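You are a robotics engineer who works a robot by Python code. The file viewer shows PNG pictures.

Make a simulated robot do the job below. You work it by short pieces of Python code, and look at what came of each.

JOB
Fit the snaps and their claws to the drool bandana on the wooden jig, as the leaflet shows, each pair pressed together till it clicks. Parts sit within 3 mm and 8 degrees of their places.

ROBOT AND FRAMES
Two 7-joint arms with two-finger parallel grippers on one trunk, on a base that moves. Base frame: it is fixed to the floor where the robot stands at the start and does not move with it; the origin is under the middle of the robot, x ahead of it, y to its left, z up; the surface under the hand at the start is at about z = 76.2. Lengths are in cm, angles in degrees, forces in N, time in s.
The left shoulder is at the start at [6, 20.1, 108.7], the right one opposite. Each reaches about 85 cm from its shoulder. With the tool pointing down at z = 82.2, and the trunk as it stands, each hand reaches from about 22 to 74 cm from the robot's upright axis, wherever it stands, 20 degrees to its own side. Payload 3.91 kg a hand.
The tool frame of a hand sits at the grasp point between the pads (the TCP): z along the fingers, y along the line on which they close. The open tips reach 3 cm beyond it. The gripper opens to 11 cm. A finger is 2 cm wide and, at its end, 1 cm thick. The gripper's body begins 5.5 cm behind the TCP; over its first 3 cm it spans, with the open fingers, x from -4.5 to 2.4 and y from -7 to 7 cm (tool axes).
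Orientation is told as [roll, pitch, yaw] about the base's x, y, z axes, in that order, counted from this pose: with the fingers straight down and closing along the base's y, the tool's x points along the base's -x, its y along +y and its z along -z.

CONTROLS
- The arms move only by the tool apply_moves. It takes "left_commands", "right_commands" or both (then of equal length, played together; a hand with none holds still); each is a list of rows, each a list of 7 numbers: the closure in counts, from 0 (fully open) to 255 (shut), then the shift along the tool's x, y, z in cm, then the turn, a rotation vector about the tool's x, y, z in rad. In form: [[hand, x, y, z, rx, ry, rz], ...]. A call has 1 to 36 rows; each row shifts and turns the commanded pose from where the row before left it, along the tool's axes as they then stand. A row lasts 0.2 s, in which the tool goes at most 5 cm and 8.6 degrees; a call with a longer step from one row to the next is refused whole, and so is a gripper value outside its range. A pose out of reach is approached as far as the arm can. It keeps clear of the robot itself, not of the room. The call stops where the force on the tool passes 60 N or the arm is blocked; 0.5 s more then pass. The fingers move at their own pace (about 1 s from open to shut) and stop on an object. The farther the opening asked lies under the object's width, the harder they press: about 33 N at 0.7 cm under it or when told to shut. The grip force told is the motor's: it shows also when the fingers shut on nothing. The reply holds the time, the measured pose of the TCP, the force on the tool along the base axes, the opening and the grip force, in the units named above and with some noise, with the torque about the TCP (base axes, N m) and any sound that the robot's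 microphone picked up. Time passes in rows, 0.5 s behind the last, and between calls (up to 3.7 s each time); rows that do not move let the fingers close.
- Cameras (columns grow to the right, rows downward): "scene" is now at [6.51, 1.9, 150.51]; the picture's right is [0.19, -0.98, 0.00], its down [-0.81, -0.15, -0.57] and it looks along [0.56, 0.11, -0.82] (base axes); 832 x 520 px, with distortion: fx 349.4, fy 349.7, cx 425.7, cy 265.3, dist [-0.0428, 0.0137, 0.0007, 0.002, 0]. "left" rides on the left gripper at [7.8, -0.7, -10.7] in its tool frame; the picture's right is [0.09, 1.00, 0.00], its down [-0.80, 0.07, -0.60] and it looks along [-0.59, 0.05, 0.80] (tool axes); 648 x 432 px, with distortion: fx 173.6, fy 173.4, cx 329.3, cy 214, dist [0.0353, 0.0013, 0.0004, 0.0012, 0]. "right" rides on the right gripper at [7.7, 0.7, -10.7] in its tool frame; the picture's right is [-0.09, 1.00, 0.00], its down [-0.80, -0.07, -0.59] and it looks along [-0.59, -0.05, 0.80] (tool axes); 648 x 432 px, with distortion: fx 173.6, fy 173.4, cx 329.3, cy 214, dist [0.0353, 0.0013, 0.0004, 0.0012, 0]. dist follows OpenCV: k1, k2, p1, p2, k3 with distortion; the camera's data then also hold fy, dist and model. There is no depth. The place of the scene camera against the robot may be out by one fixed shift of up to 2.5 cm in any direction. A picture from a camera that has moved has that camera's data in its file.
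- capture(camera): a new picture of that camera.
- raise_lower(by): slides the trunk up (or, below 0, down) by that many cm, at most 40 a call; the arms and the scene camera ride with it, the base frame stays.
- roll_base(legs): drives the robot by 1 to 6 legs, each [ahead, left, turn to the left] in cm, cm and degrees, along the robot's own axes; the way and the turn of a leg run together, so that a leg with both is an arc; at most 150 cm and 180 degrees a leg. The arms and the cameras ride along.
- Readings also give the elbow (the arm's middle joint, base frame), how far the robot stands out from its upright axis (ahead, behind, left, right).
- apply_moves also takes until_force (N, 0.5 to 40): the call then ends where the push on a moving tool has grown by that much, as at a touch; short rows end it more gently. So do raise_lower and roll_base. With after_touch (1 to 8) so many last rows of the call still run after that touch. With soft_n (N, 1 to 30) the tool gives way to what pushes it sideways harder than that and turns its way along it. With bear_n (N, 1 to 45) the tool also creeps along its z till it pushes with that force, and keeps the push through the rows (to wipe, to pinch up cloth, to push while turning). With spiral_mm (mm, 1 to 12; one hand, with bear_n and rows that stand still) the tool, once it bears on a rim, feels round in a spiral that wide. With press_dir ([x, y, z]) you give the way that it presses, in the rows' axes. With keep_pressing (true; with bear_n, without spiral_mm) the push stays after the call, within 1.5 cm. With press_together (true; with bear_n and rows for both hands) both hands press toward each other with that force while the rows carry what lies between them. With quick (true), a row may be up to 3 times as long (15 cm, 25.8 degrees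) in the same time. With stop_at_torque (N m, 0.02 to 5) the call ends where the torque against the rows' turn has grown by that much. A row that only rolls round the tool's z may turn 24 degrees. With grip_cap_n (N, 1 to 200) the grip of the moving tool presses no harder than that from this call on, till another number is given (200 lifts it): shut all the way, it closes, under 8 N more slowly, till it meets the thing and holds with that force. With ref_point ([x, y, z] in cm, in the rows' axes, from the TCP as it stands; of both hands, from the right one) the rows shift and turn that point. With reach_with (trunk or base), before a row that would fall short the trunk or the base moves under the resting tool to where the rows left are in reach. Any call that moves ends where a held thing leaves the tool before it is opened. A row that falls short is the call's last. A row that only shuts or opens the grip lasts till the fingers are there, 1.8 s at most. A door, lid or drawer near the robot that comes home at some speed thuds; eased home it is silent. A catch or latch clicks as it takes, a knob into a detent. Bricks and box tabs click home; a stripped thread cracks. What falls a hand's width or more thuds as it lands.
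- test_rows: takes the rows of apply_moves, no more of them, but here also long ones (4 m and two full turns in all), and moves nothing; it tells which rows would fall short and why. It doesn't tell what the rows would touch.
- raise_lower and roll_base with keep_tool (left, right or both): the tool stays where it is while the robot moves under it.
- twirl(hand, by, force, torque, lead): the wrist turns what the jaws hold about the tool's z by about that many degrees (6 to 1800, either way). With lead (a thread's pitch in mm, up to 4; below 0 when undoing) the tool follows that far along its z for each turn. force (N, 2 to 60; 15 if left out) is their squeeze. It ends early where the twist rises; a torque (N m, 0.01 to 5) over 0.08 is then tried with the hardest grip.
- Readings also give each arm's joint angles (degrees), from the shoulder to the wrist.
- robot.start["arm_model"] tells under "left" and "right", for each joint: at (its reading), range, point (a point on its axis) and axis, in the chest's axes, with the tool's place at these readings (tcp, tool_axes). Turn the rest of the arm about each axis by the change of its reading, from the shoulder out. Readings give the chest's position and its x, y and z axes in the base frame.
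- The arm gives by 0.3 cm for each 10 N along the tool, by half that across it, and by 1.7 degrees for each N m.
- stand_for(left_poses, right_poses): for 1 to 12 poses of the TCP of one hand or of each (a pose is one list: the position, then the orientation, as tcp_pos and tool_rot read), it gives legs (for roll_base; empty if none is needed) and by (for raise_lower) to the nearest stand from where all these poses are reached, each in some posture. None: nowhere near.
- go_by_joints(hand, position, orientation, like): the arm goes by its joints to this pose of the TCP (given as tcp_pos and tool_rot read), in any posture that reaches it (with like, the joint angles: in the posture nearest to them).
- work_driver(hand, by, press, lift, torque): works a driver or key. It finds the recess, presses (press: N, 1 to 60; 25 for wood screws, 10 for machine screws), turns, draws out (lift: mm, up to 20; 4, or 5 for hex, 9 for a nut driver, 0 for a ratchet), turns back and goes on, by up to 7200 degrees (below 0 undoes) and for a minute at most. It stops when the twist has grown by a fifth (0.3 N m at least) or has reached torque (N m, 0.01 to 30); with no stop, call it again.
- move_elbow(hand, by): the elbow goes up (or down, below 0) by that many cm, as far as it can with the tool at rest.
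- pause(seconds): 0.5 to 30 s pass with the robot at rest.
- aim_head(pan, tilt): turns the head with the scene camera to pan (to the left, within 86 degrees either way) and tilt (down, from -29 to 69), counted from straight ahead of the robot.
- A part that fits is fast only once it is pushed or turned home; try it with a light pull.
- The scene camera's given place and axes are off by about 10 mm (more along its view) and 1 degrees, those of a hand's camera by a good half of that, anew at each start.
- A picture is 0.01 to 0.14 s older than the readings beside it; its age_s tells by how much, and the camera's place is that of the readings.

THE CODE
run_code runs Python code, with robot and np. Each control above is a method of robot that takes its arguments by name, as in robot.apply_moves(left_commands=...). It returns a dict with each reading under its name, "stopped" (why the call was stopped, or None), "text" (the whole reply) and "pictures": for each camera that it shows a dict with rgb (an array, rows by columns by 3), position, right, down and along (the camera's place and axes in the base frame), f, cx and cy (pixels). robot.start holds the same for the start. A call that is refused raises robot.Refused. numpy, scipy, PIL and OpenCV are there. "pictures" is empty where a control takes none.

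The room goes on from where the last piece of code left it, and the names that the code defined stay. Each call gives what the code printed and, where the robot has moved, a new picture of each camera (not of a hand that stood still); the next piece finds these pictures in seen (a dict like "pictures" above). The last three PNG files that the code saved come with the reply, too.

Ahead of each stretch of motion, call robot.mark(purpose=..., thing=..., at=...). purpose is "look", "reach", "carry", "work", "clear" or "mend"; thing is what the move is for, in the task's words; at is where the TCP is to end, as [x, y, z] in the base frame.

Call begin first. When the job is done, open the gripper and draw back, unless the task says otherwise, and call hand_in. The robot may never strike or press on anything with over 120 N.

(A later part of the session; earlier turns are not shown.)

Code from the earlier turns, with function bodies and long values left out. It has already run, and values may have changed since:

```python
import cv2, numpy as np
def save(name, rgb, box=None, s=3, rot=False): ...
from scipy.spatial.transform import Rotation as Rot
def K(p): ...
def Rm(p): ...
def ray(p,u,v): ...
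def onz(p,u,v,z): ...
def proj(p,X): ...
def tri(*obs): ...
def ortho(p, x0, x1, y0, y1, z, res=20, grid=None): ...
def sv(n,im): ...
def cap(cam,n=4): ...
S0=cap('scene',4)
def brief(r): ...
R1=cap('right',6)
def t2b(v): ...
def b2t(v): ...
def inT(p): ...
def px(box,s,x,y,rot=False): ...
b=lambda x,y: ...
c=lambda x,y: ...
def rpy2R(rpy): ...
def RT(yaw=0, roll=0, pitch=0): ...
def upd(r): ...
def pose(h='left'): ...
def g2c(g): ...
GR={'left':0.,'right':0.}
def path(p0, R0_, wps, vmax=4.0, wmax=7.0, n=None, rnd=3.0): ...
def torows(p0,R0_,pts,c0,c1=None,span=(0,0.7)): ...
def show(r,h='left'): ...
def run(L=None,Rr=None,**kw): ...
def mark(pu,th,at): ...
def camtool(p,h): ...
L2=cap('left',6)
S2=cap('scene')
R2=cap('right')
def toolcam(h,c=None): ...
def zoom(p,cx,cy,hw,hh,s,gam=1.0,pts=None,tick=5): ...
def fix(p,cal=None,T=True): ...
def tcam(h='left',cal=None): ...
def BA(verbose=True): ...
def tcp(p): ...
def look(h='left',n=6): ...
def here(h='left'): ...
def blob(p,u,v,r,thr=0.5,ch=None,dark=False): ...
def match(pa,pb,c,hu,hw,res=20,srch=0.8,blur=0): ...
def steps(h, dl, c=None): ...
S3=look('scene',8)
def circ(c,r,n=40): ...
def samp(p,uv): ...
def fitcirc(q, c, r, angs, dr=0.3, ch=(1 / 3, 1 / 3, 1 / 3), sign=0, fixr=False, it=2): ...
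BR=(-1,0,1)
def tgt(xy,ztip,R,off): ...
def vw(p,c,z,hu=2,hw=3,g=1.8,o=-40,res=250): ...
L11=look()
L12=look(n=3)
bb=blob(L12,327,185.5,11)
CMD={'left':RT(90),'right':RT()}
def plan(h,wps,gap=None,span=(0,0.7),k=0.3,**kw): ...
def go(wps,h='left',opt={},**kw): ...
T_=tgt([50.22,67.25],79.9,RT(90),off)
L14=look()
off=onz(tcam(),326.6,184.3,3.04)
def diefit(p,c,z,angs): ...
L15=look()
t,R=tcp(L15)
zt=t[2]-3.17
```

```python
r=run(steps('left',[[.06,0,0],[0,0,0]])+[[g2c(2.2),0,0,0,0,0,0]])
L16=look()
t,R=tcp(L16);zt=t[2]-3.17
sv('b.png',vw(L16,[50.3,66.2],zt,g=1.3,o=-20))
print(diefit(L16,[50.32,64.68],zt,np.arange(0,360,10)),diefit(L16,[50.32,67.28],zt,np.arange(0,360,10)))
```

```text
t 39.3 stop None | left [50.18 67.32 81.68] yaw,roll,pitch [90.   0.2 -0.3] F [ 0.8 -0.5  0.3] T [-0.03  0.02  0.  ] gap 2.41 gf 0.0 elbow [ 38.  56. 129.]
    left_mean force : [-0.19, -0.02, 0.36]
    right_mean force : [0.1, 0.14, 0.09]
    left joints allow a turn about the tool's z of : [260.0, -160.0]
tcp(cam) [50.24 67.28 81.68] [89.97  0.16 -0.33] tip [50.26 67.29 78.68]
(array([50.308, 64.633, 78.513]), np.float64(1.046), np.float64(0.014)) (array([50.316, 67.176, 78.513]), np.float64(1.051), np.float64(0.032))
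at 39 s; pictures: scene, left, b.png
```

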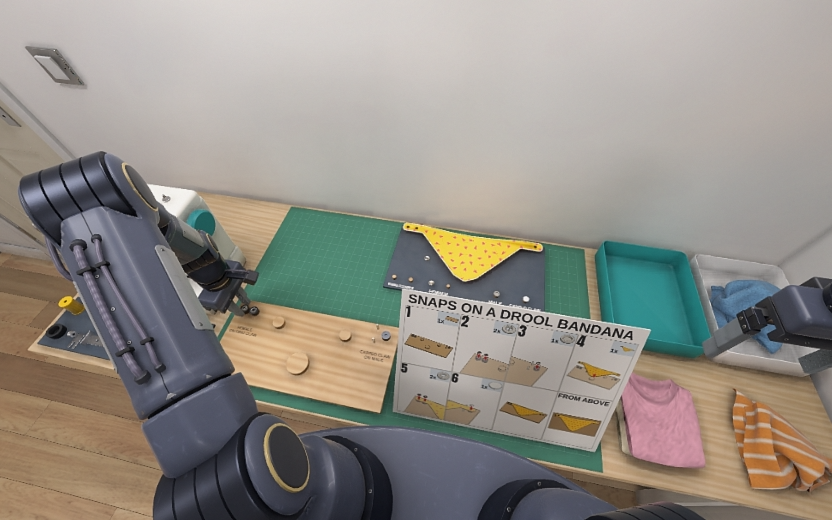

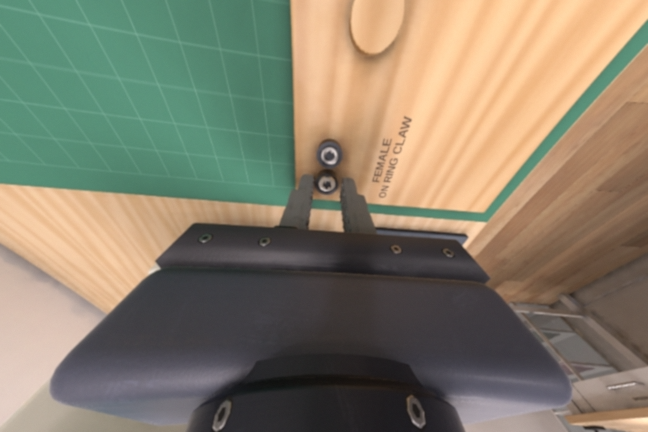

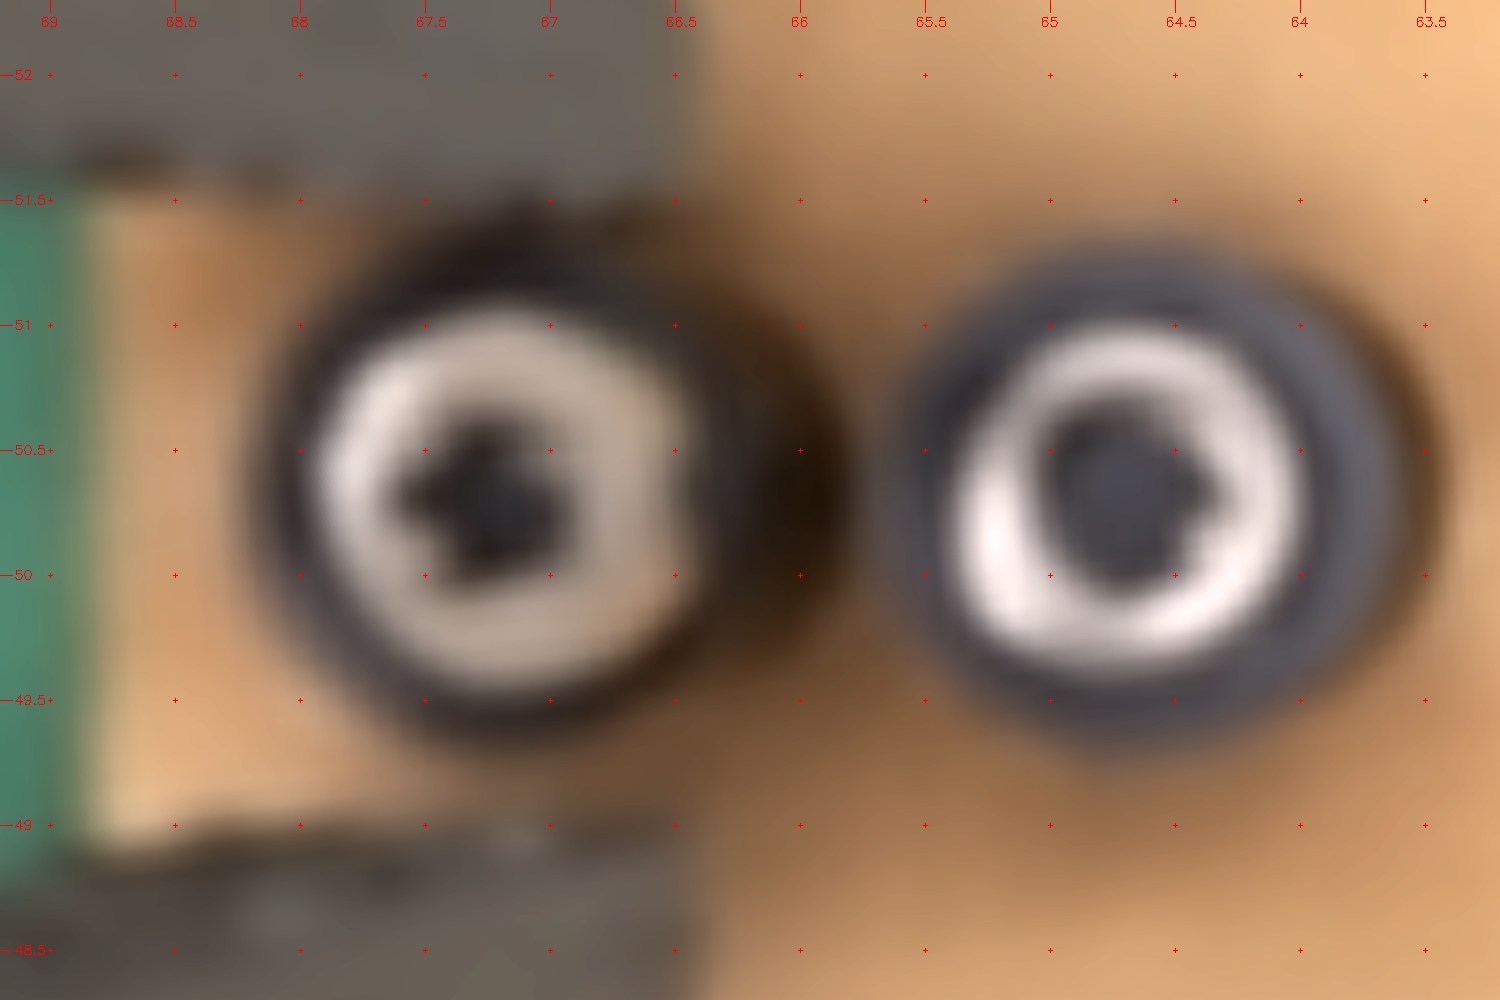

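```python
sv('a.png',ortho(fix(S3),40,110,130,240,0,12,10))
sv('b.png',np.hstack([zoom(S3,70,240,70,60,6,tick=10),zoom(S0,70,200,70,60,6,tick=10)]))
sv('c.png',np.hstack([zoom(S3,405,295,20,20,12),zoom(R1,420,150,20,20,12),zoom(R2,628,170,20,20,12)]))
print('leaf TL',tri((fix(S3),402,289),(fix(R1),425.5,155.5)))
print('leaf TR',tri((fix(S3),651,330),(fix(R1),115,179),(fix(R2),383,199)))
print('leaf BL',tri((fix(S3),393,412),(fix(R1),387.5,34),(fix(R2),582,46)))
print('plate',onz(fix(L11),440,226,76.6),onz(fix(L2),429.5,32,76.6))
```

```text
leaf TL (array([ 48.92478198,  24.88869197, 103.2138302 ]), [0.09, 0.09])
leaf TR (array([ 49.01570114, -16.65691019, 102.5704664 ]), [0.25, 0.18, 0.13])
leaf BL (array([34.03856453, 25.23161846, 76.69894407]), [0.25, 0.25, 0.09])
plate [53.38304516 24.88188038 76.6       ] [53.41672511 25.27585242 76.6       ]
at 39 s; pictures: a.png, b.png, c.png
```

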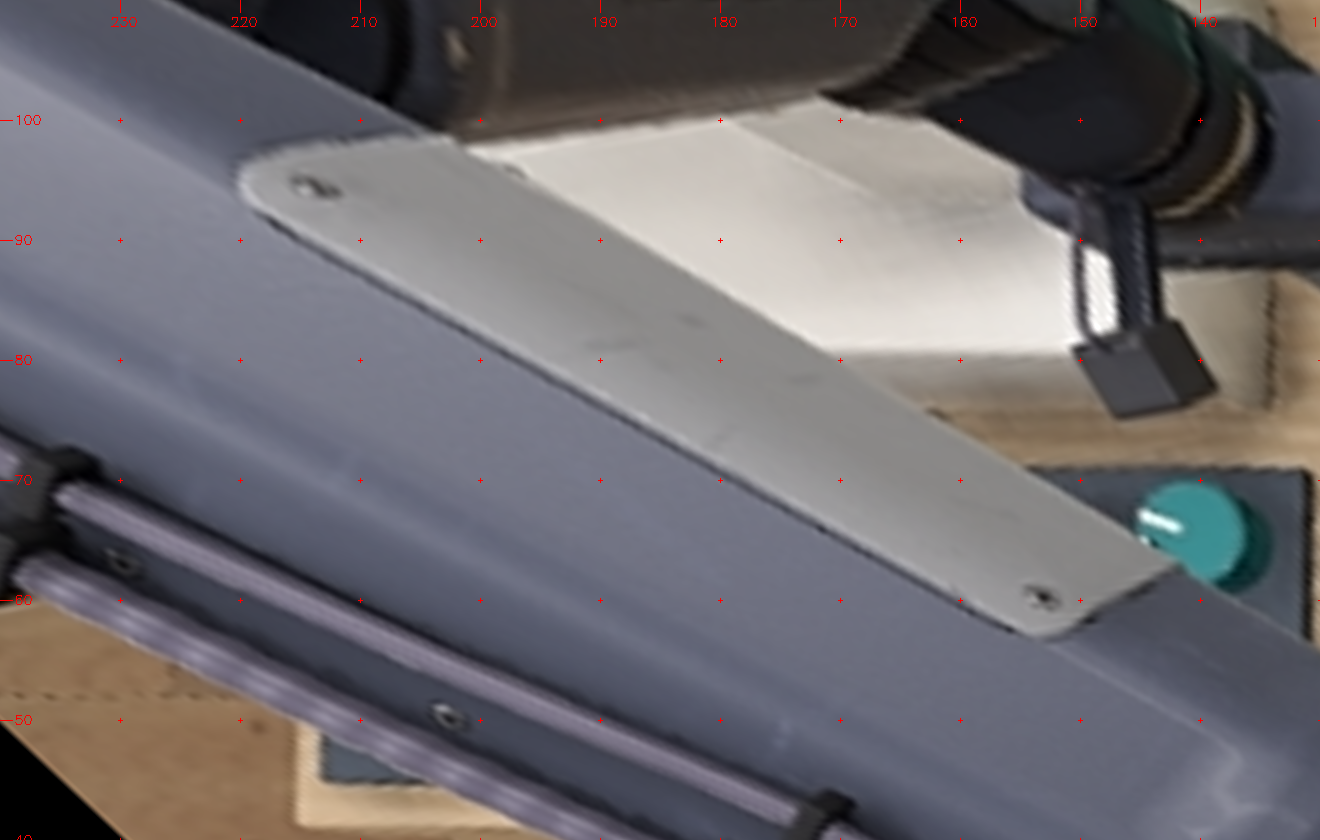

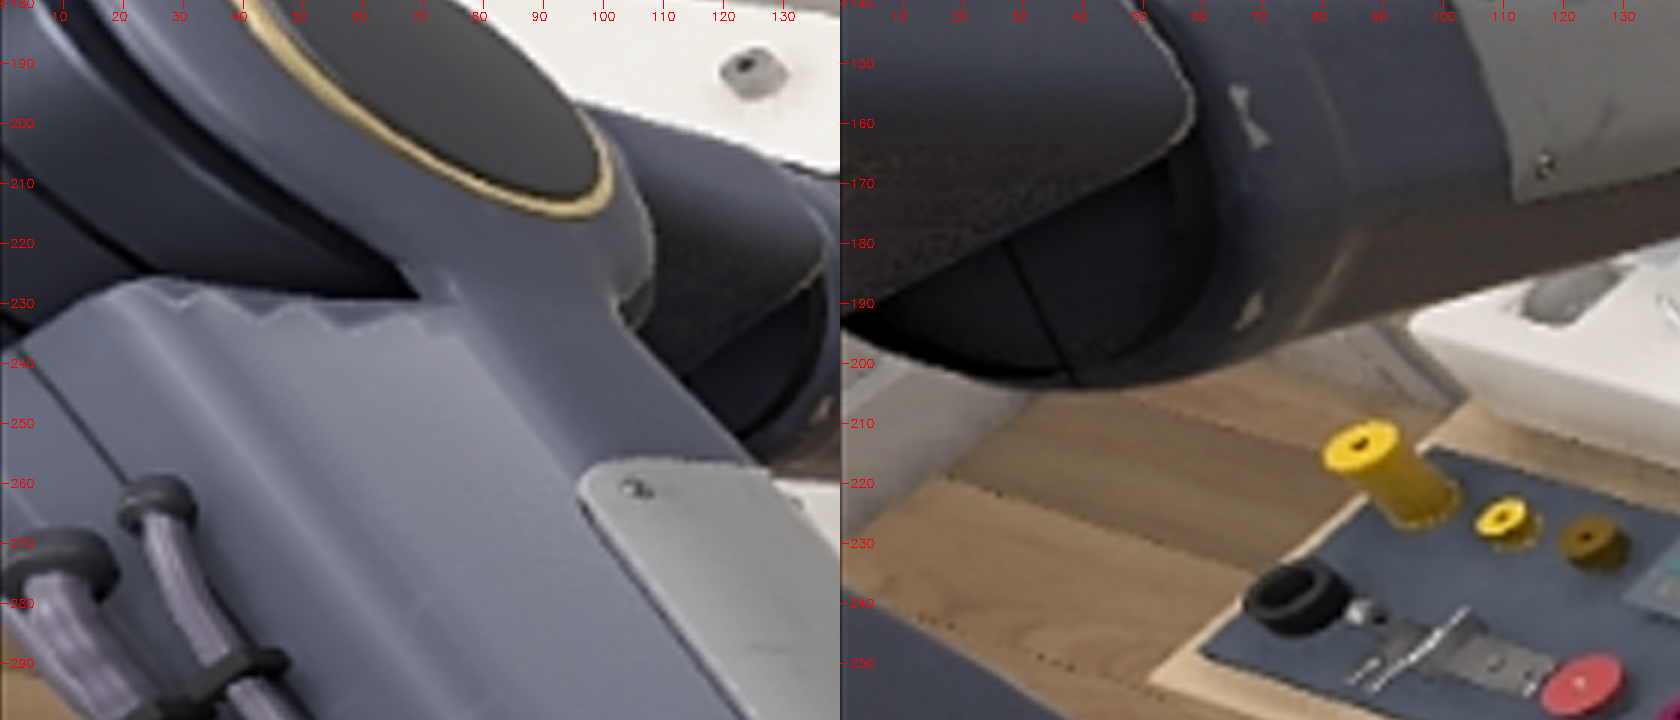

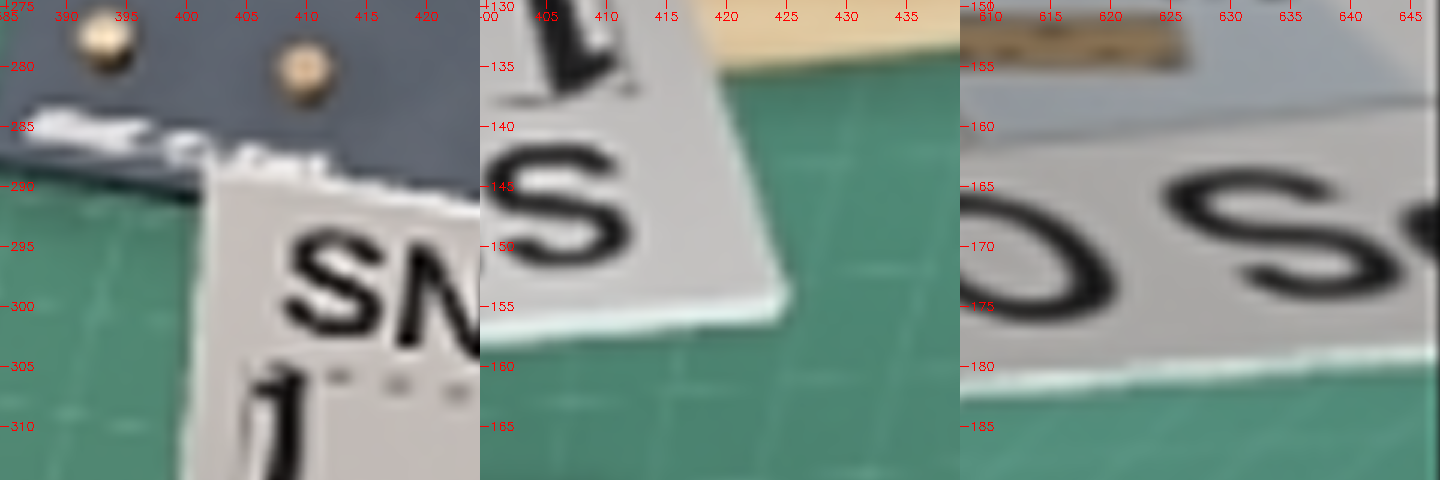

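```python
sv('a.png',ortho(fix(S2),50,130,160,290,0,10,10))
S0['cam']='scene'
sv('b.png',ortho(fix(S0),50,130,160,290,0,10,10))
sv('c.png',np.hstack([zoom(S2,55,65,50,50,8,tick=10),zoom(S0,100,50,50,50,8,tick=10)]))
print(onz(fix(S2),300,206,76.5),onz(fix(S2),580,246,76.5),onz(fix(L11),0,68,76.5),onz(fix(L11),90,183,76.5))
```

```text
[87.65228423 68.12354355 76.5       ] [ 87.23165479 -17.00709196  76.5       ] [88.13705863 14.90537021 76.5       ] [88.73870561 22.93847529 76.5       ]
at 39 s; pictures: a.png, b.png, c.png
```

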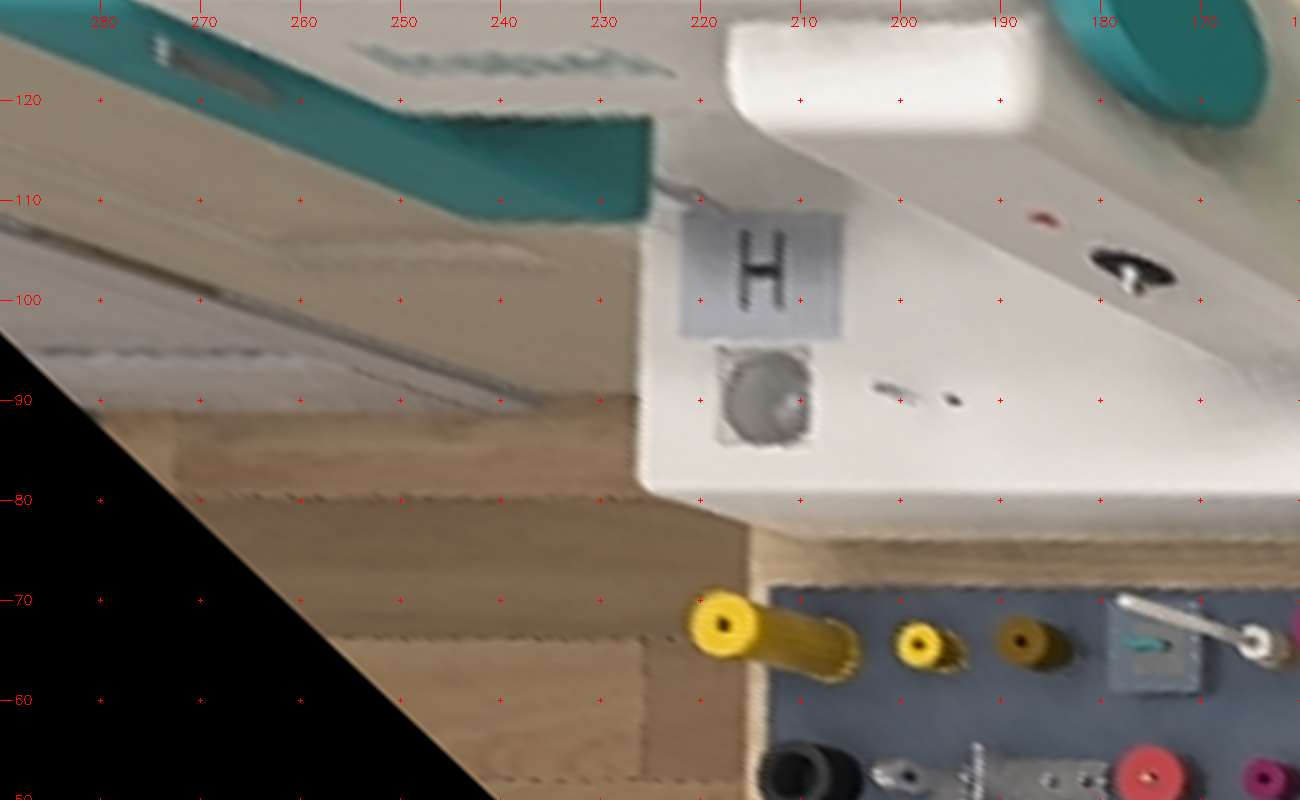

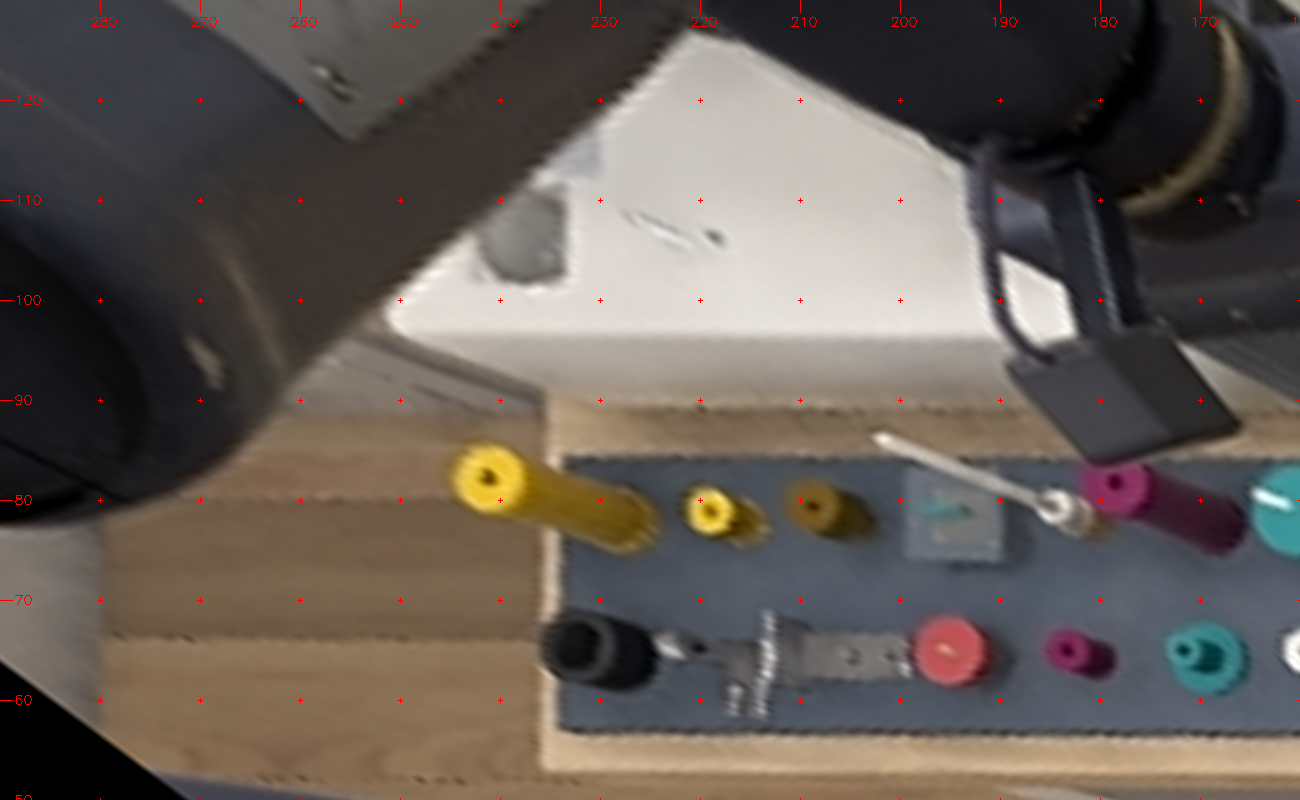

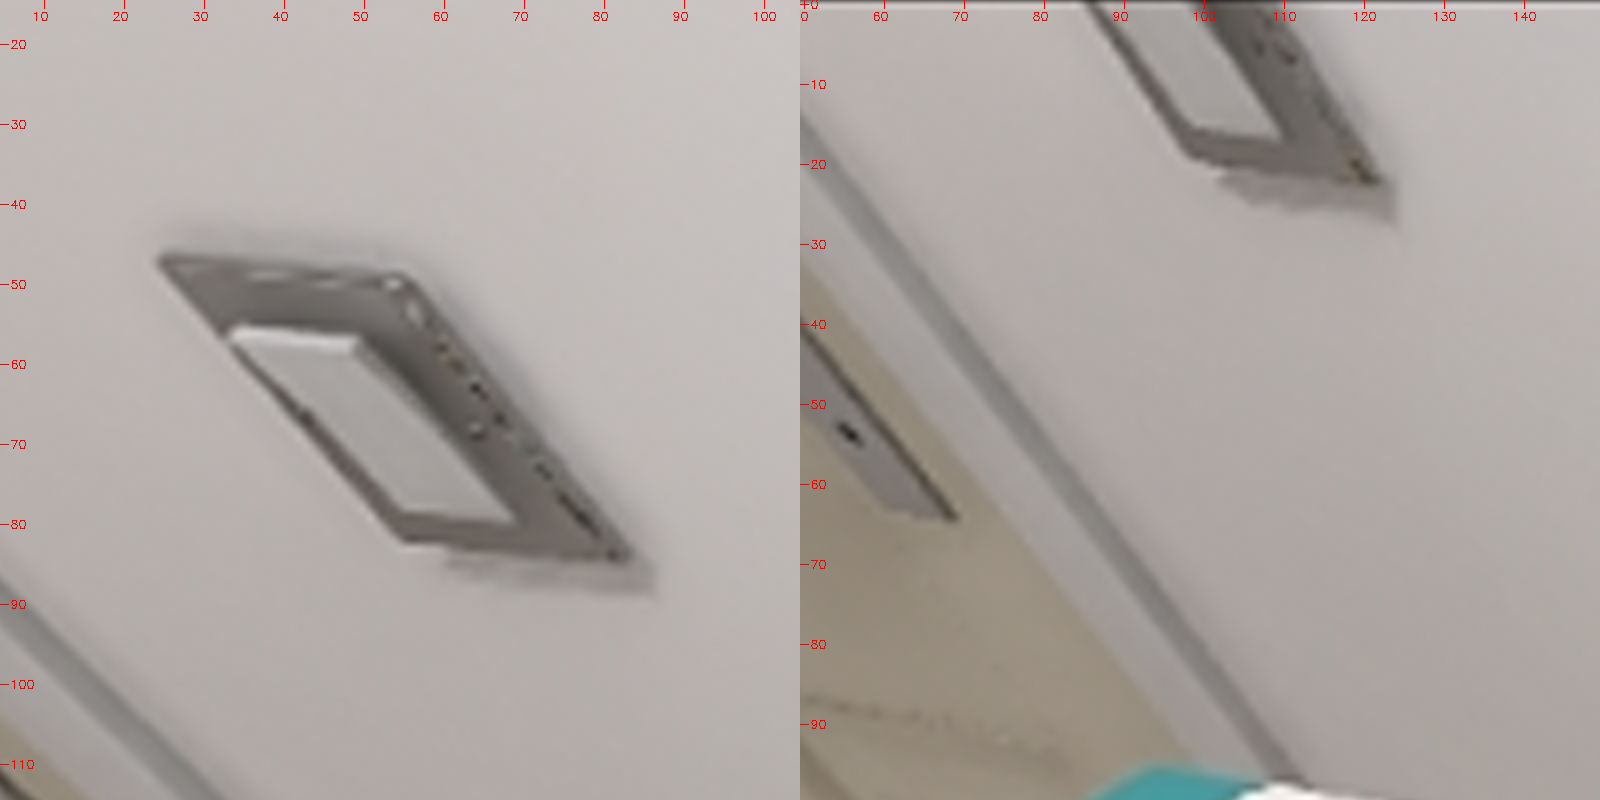

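```python
mark('reach','male snap',[66.3,5.8,82.3])
r=go([([50.3,67.2,84],RT(85)),([53.5,61,86],RT(50))],rnd=2)
L17=look()
sv('b.png',vw(L17,[50.3,66.0],78.46,g=1.3,o=-20))
```

```text
t 41.2 stop None | left [53.56 61.03 85.87] yaw,roll,pitch [50.3  0.1  0. ] F [ 0.5 -0.   0.2] T [-0.    0.01  0.03] gap 2.09 gf 0.2 elbow [ 38.  53. 132.]
    left joints allow a turn about the tool's z of : [230.0, -200.0]
tcp(cam) [53.49 60.95 85.91] [50.27  0.21 -0.08] tip [53.49 60.96 82.91]
at 41 s; pictures: scene, left, b.png
```

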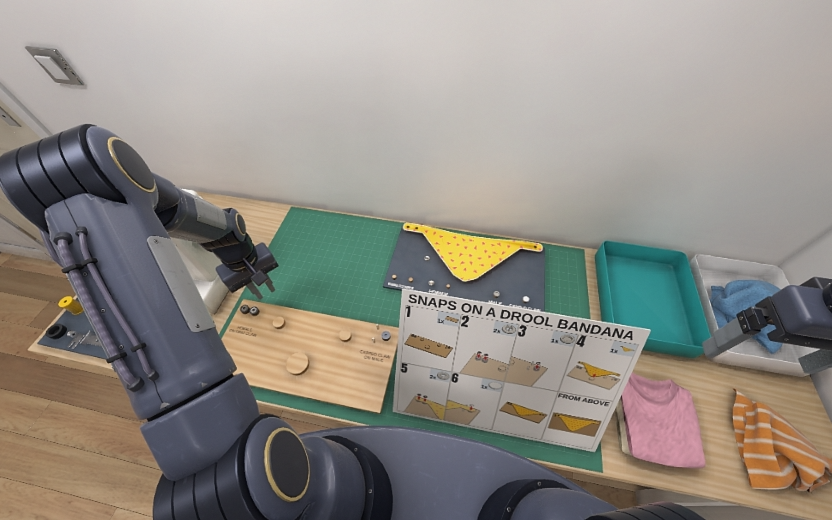

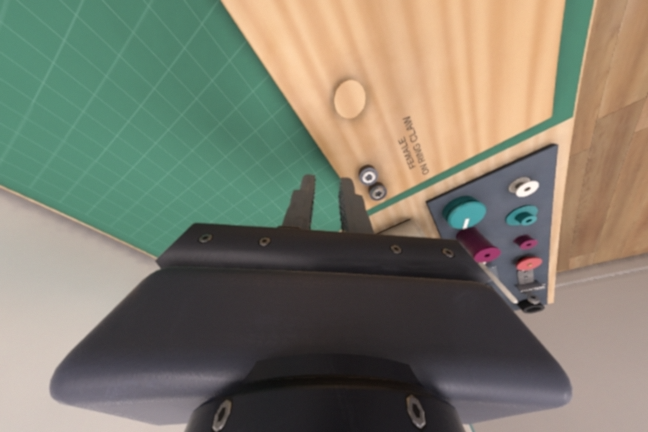

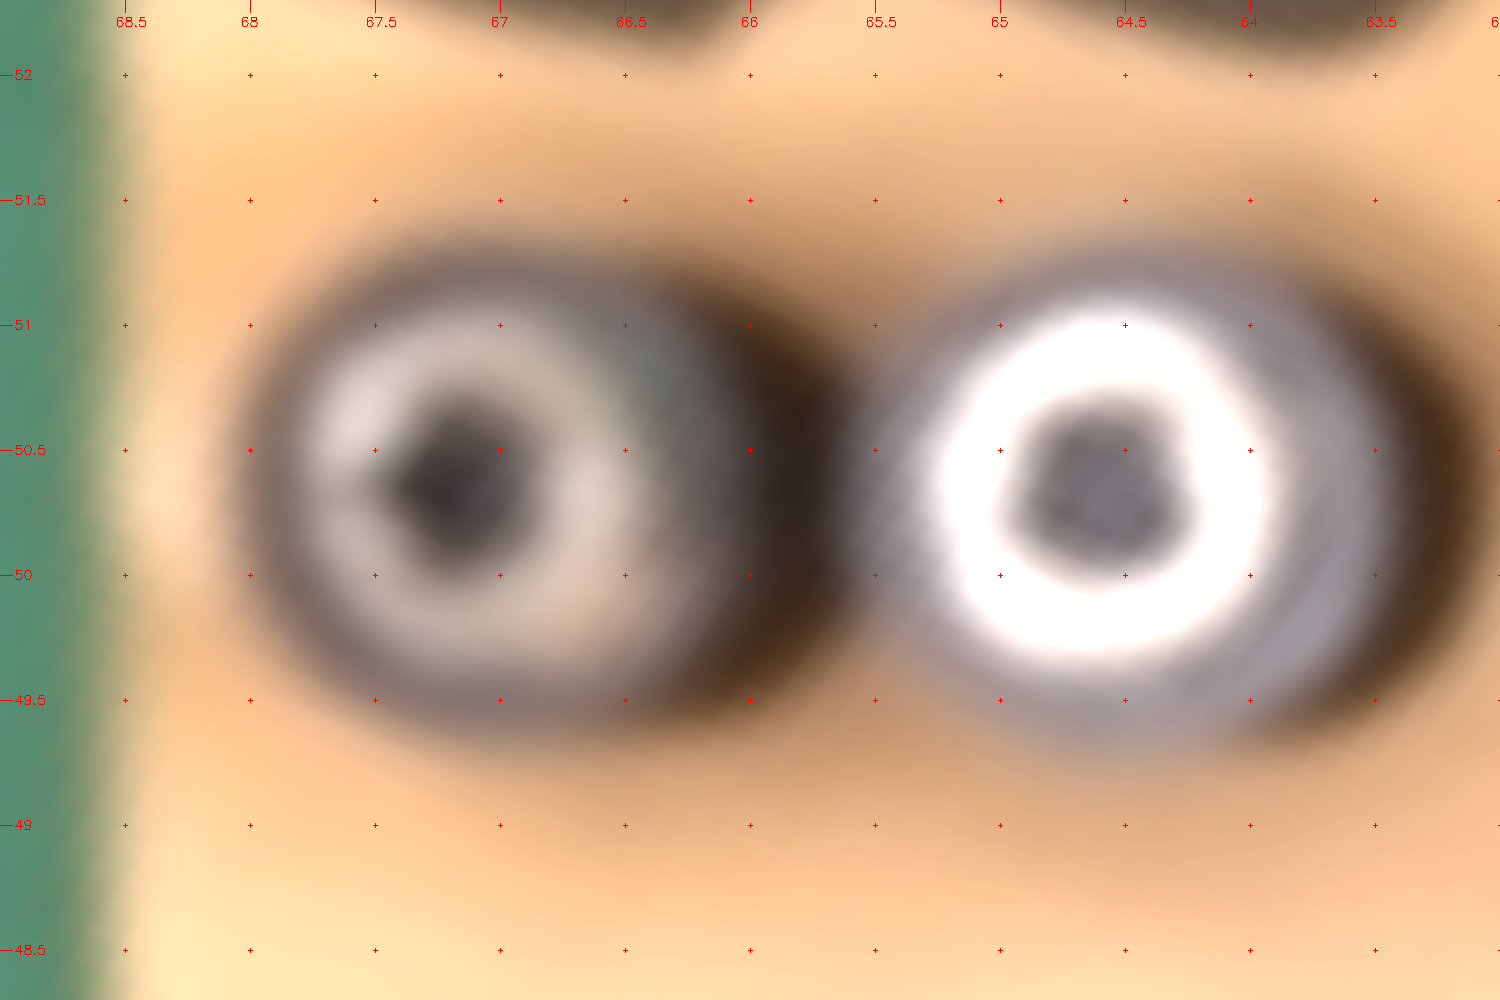

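```python
S4=look('scene',10);L17=look(n=12)
sv('a.png',np.hstack([zoom(S4,249,310,14,12,28),zoom(L17,372,183,24,21,16)]))
sv('b.png',np.vstack([vw(L17,[50.3,65.8],78.46,1.5,2.8,g=1.0,o=0),vw(L16,[50.3,65.9],78.5,1.5,2.8,g=1.3,o=0)]))
```

```text
tcp(cam) [53.49 60.95 85.91] [50.27  0.21 -0.08] tip [53.49 60.96 82.91]
at 41 s; pictures: a.png, b.png
```

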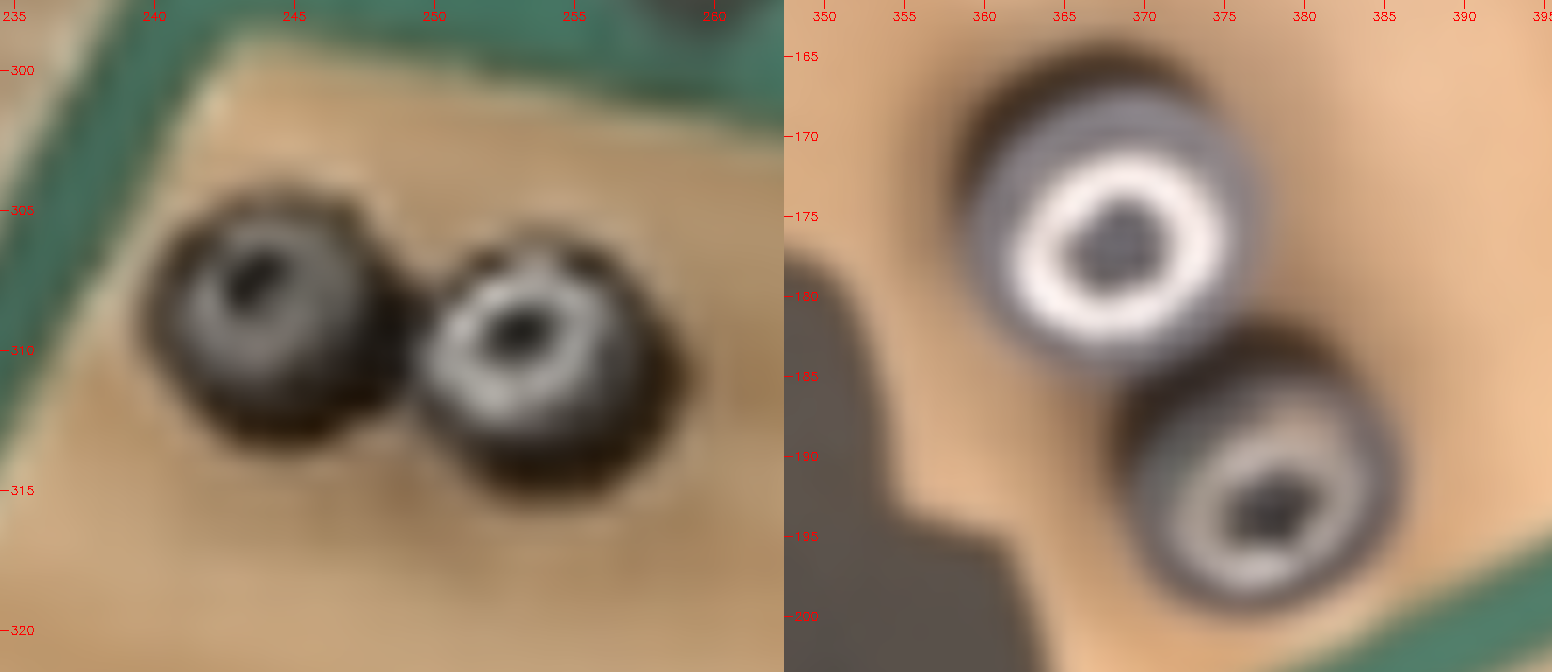

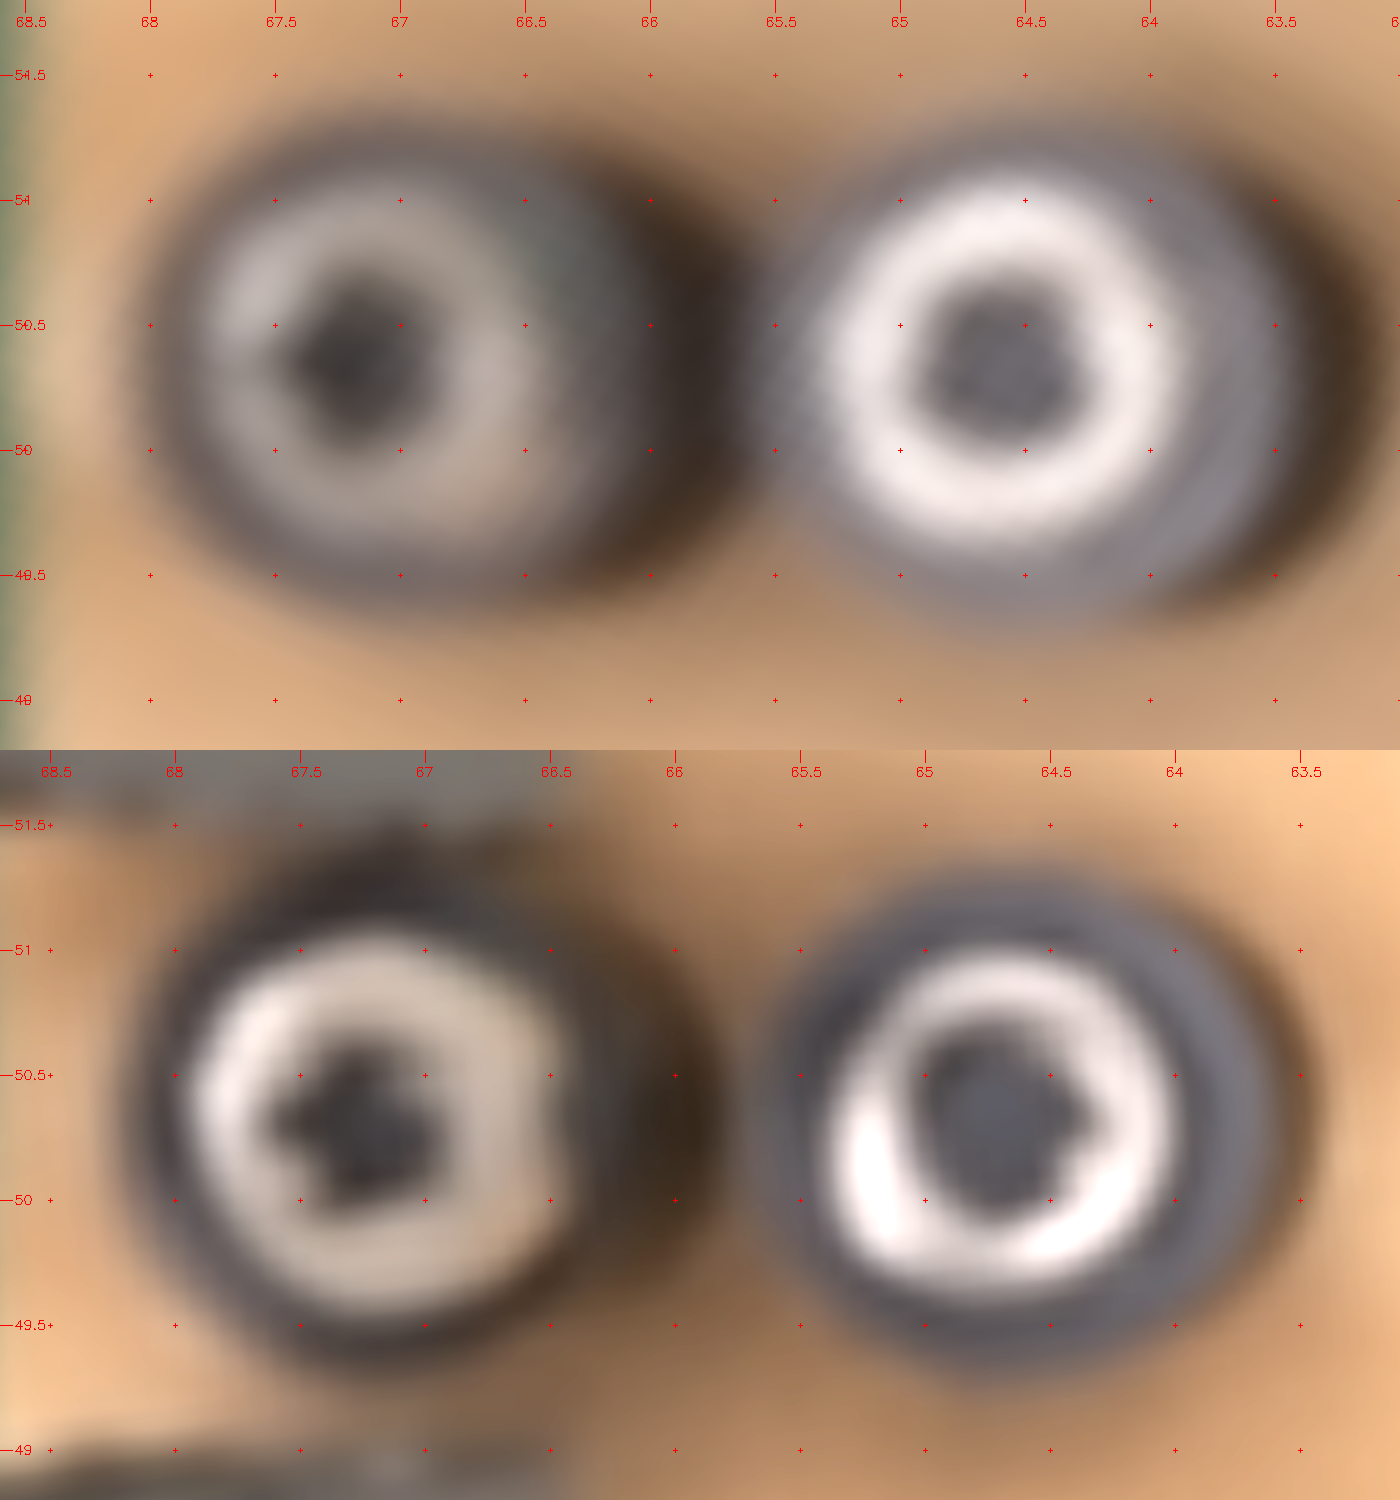

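```python
mark('mend','second ring claw on the rim of its die',[50.3,67.3,81.7])
r=go([([50.3,67.3,84],RT(88)),([50.3,67.3,82.6],RT(90))],rnd=2,gap=1.1)
L18=look()
t,R=tcp(L18);zt=78.46
sv('b.png',vw(L18,[50.3,66.2],zt,g=1.3,o=-20))
print(diefit(L18,[50.32,64.68],zt,np.arange(0,360,10)))
```

```text
t 43.3 stop None | left [50.25 67.28 82.63] yaw,roll,pitch [90.3 -0.2  0.2] F [-0.2  0.5 -0.5] T [ 0.   -0.02  0.05] gap 1.07 gf 0.0 elbow [ 38.  55. 129.]
    left joints allow a turn about the tool's z of : [260.0, -160.0]
tcp(cam) [50.31 67.31 82.52] [90.23 -0.23  0.09] tip [50.3  67.3  79.52]
(array([50.29 , 64.653, 78.46 ]), np.float64(1.042), np.float64(0.016))
at 43 s; pictures: scene, left, b.png
```

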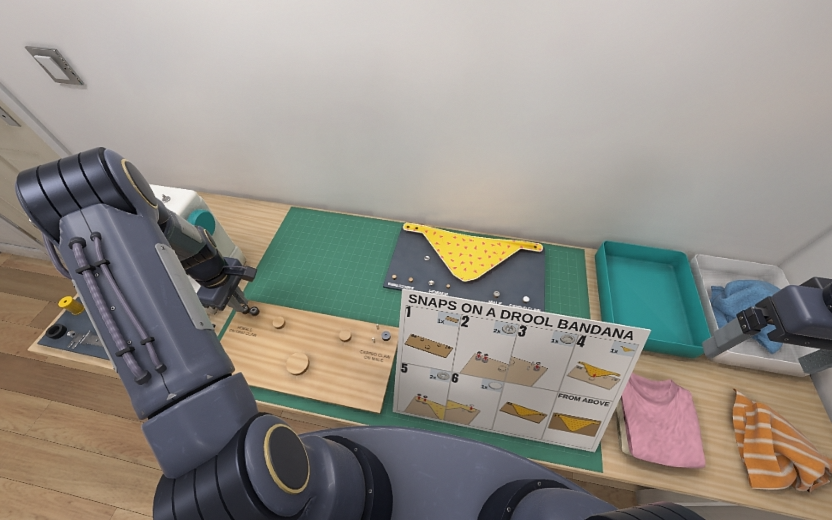

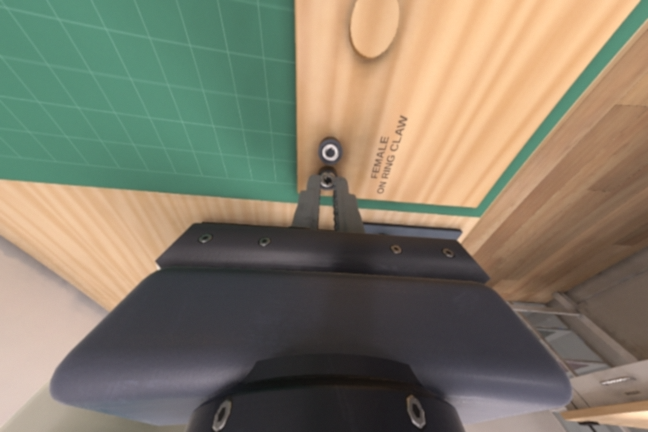

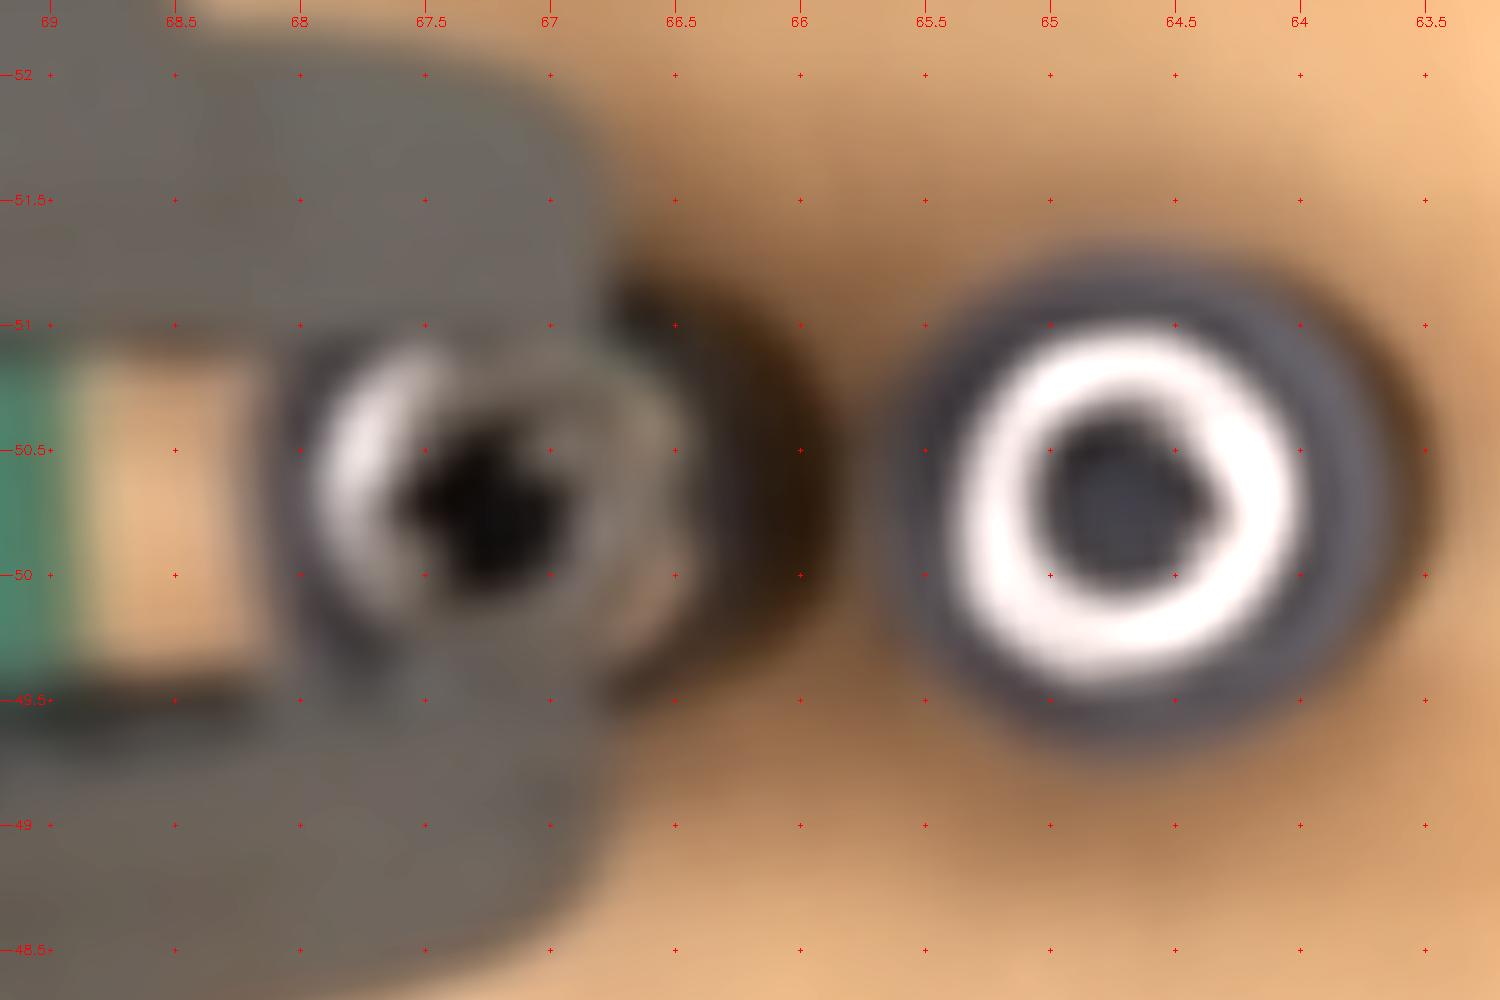

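```python
r=run(steps('left',[[0,0,-.2],[0,0,-.15]]+[[0,0,-.06]]*14),until_force=1.5)
L19=look()
r=run(steps('left',[[0,0,0]]*2+[[0,.05,0]]*4+[[0,0,0]]),bear_n=2)
L20=look()
sv('b.png',np.vstack([vw(p,[50.3,66.2],78.46,1.5,g=1.4,o=-10) for p in(L19,L20)]))
```

```text
t 46.1 stop stopped in row 12 (left hand): the force on the tool changed by as much as was asked; the commanded pose now lies on the row's line, as far along as the tool got | left [50.28 67.39 81.83] yaw,roll,pitch [90.  -0.2  0.1] F [ 0.5  1.  -0.4] T [-0.01 -0.    0.04] gap 1.07 gf 0.1 elbow [ 38.  55. 129.]
    left joints allow a turn about the tool's z of : [260.0, -160.0]
    stopped in row 12 (left hand) : the force on the tool changed by as much as was asked; the commanded pose now lies on the row's line, as far along as the tool got
tcp(cam) [50.38 67.33 81.98] [90.14 -0.22  0.06] tip [50.38 67.32 78.98]
t 47.8 stop None | left [50.32 67.55 81.81] yaw,roll,pitch [90.  -0.2  0.1] F [ 0.2 -0.4 -0.6] T [-0.    0.03  0.  ] gap 1.07 gf 0.1 elbow [ 38.  56. 129.]
    left joints allow a turn about the tool's z of : [260.0, -160.0]
tcp(cam) [50.35 67.34 81.92] [90.1  -0.1   0.01] tip [50.35 67.33 78.92]
at 48 s; pictures: scene, left, b.png
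```

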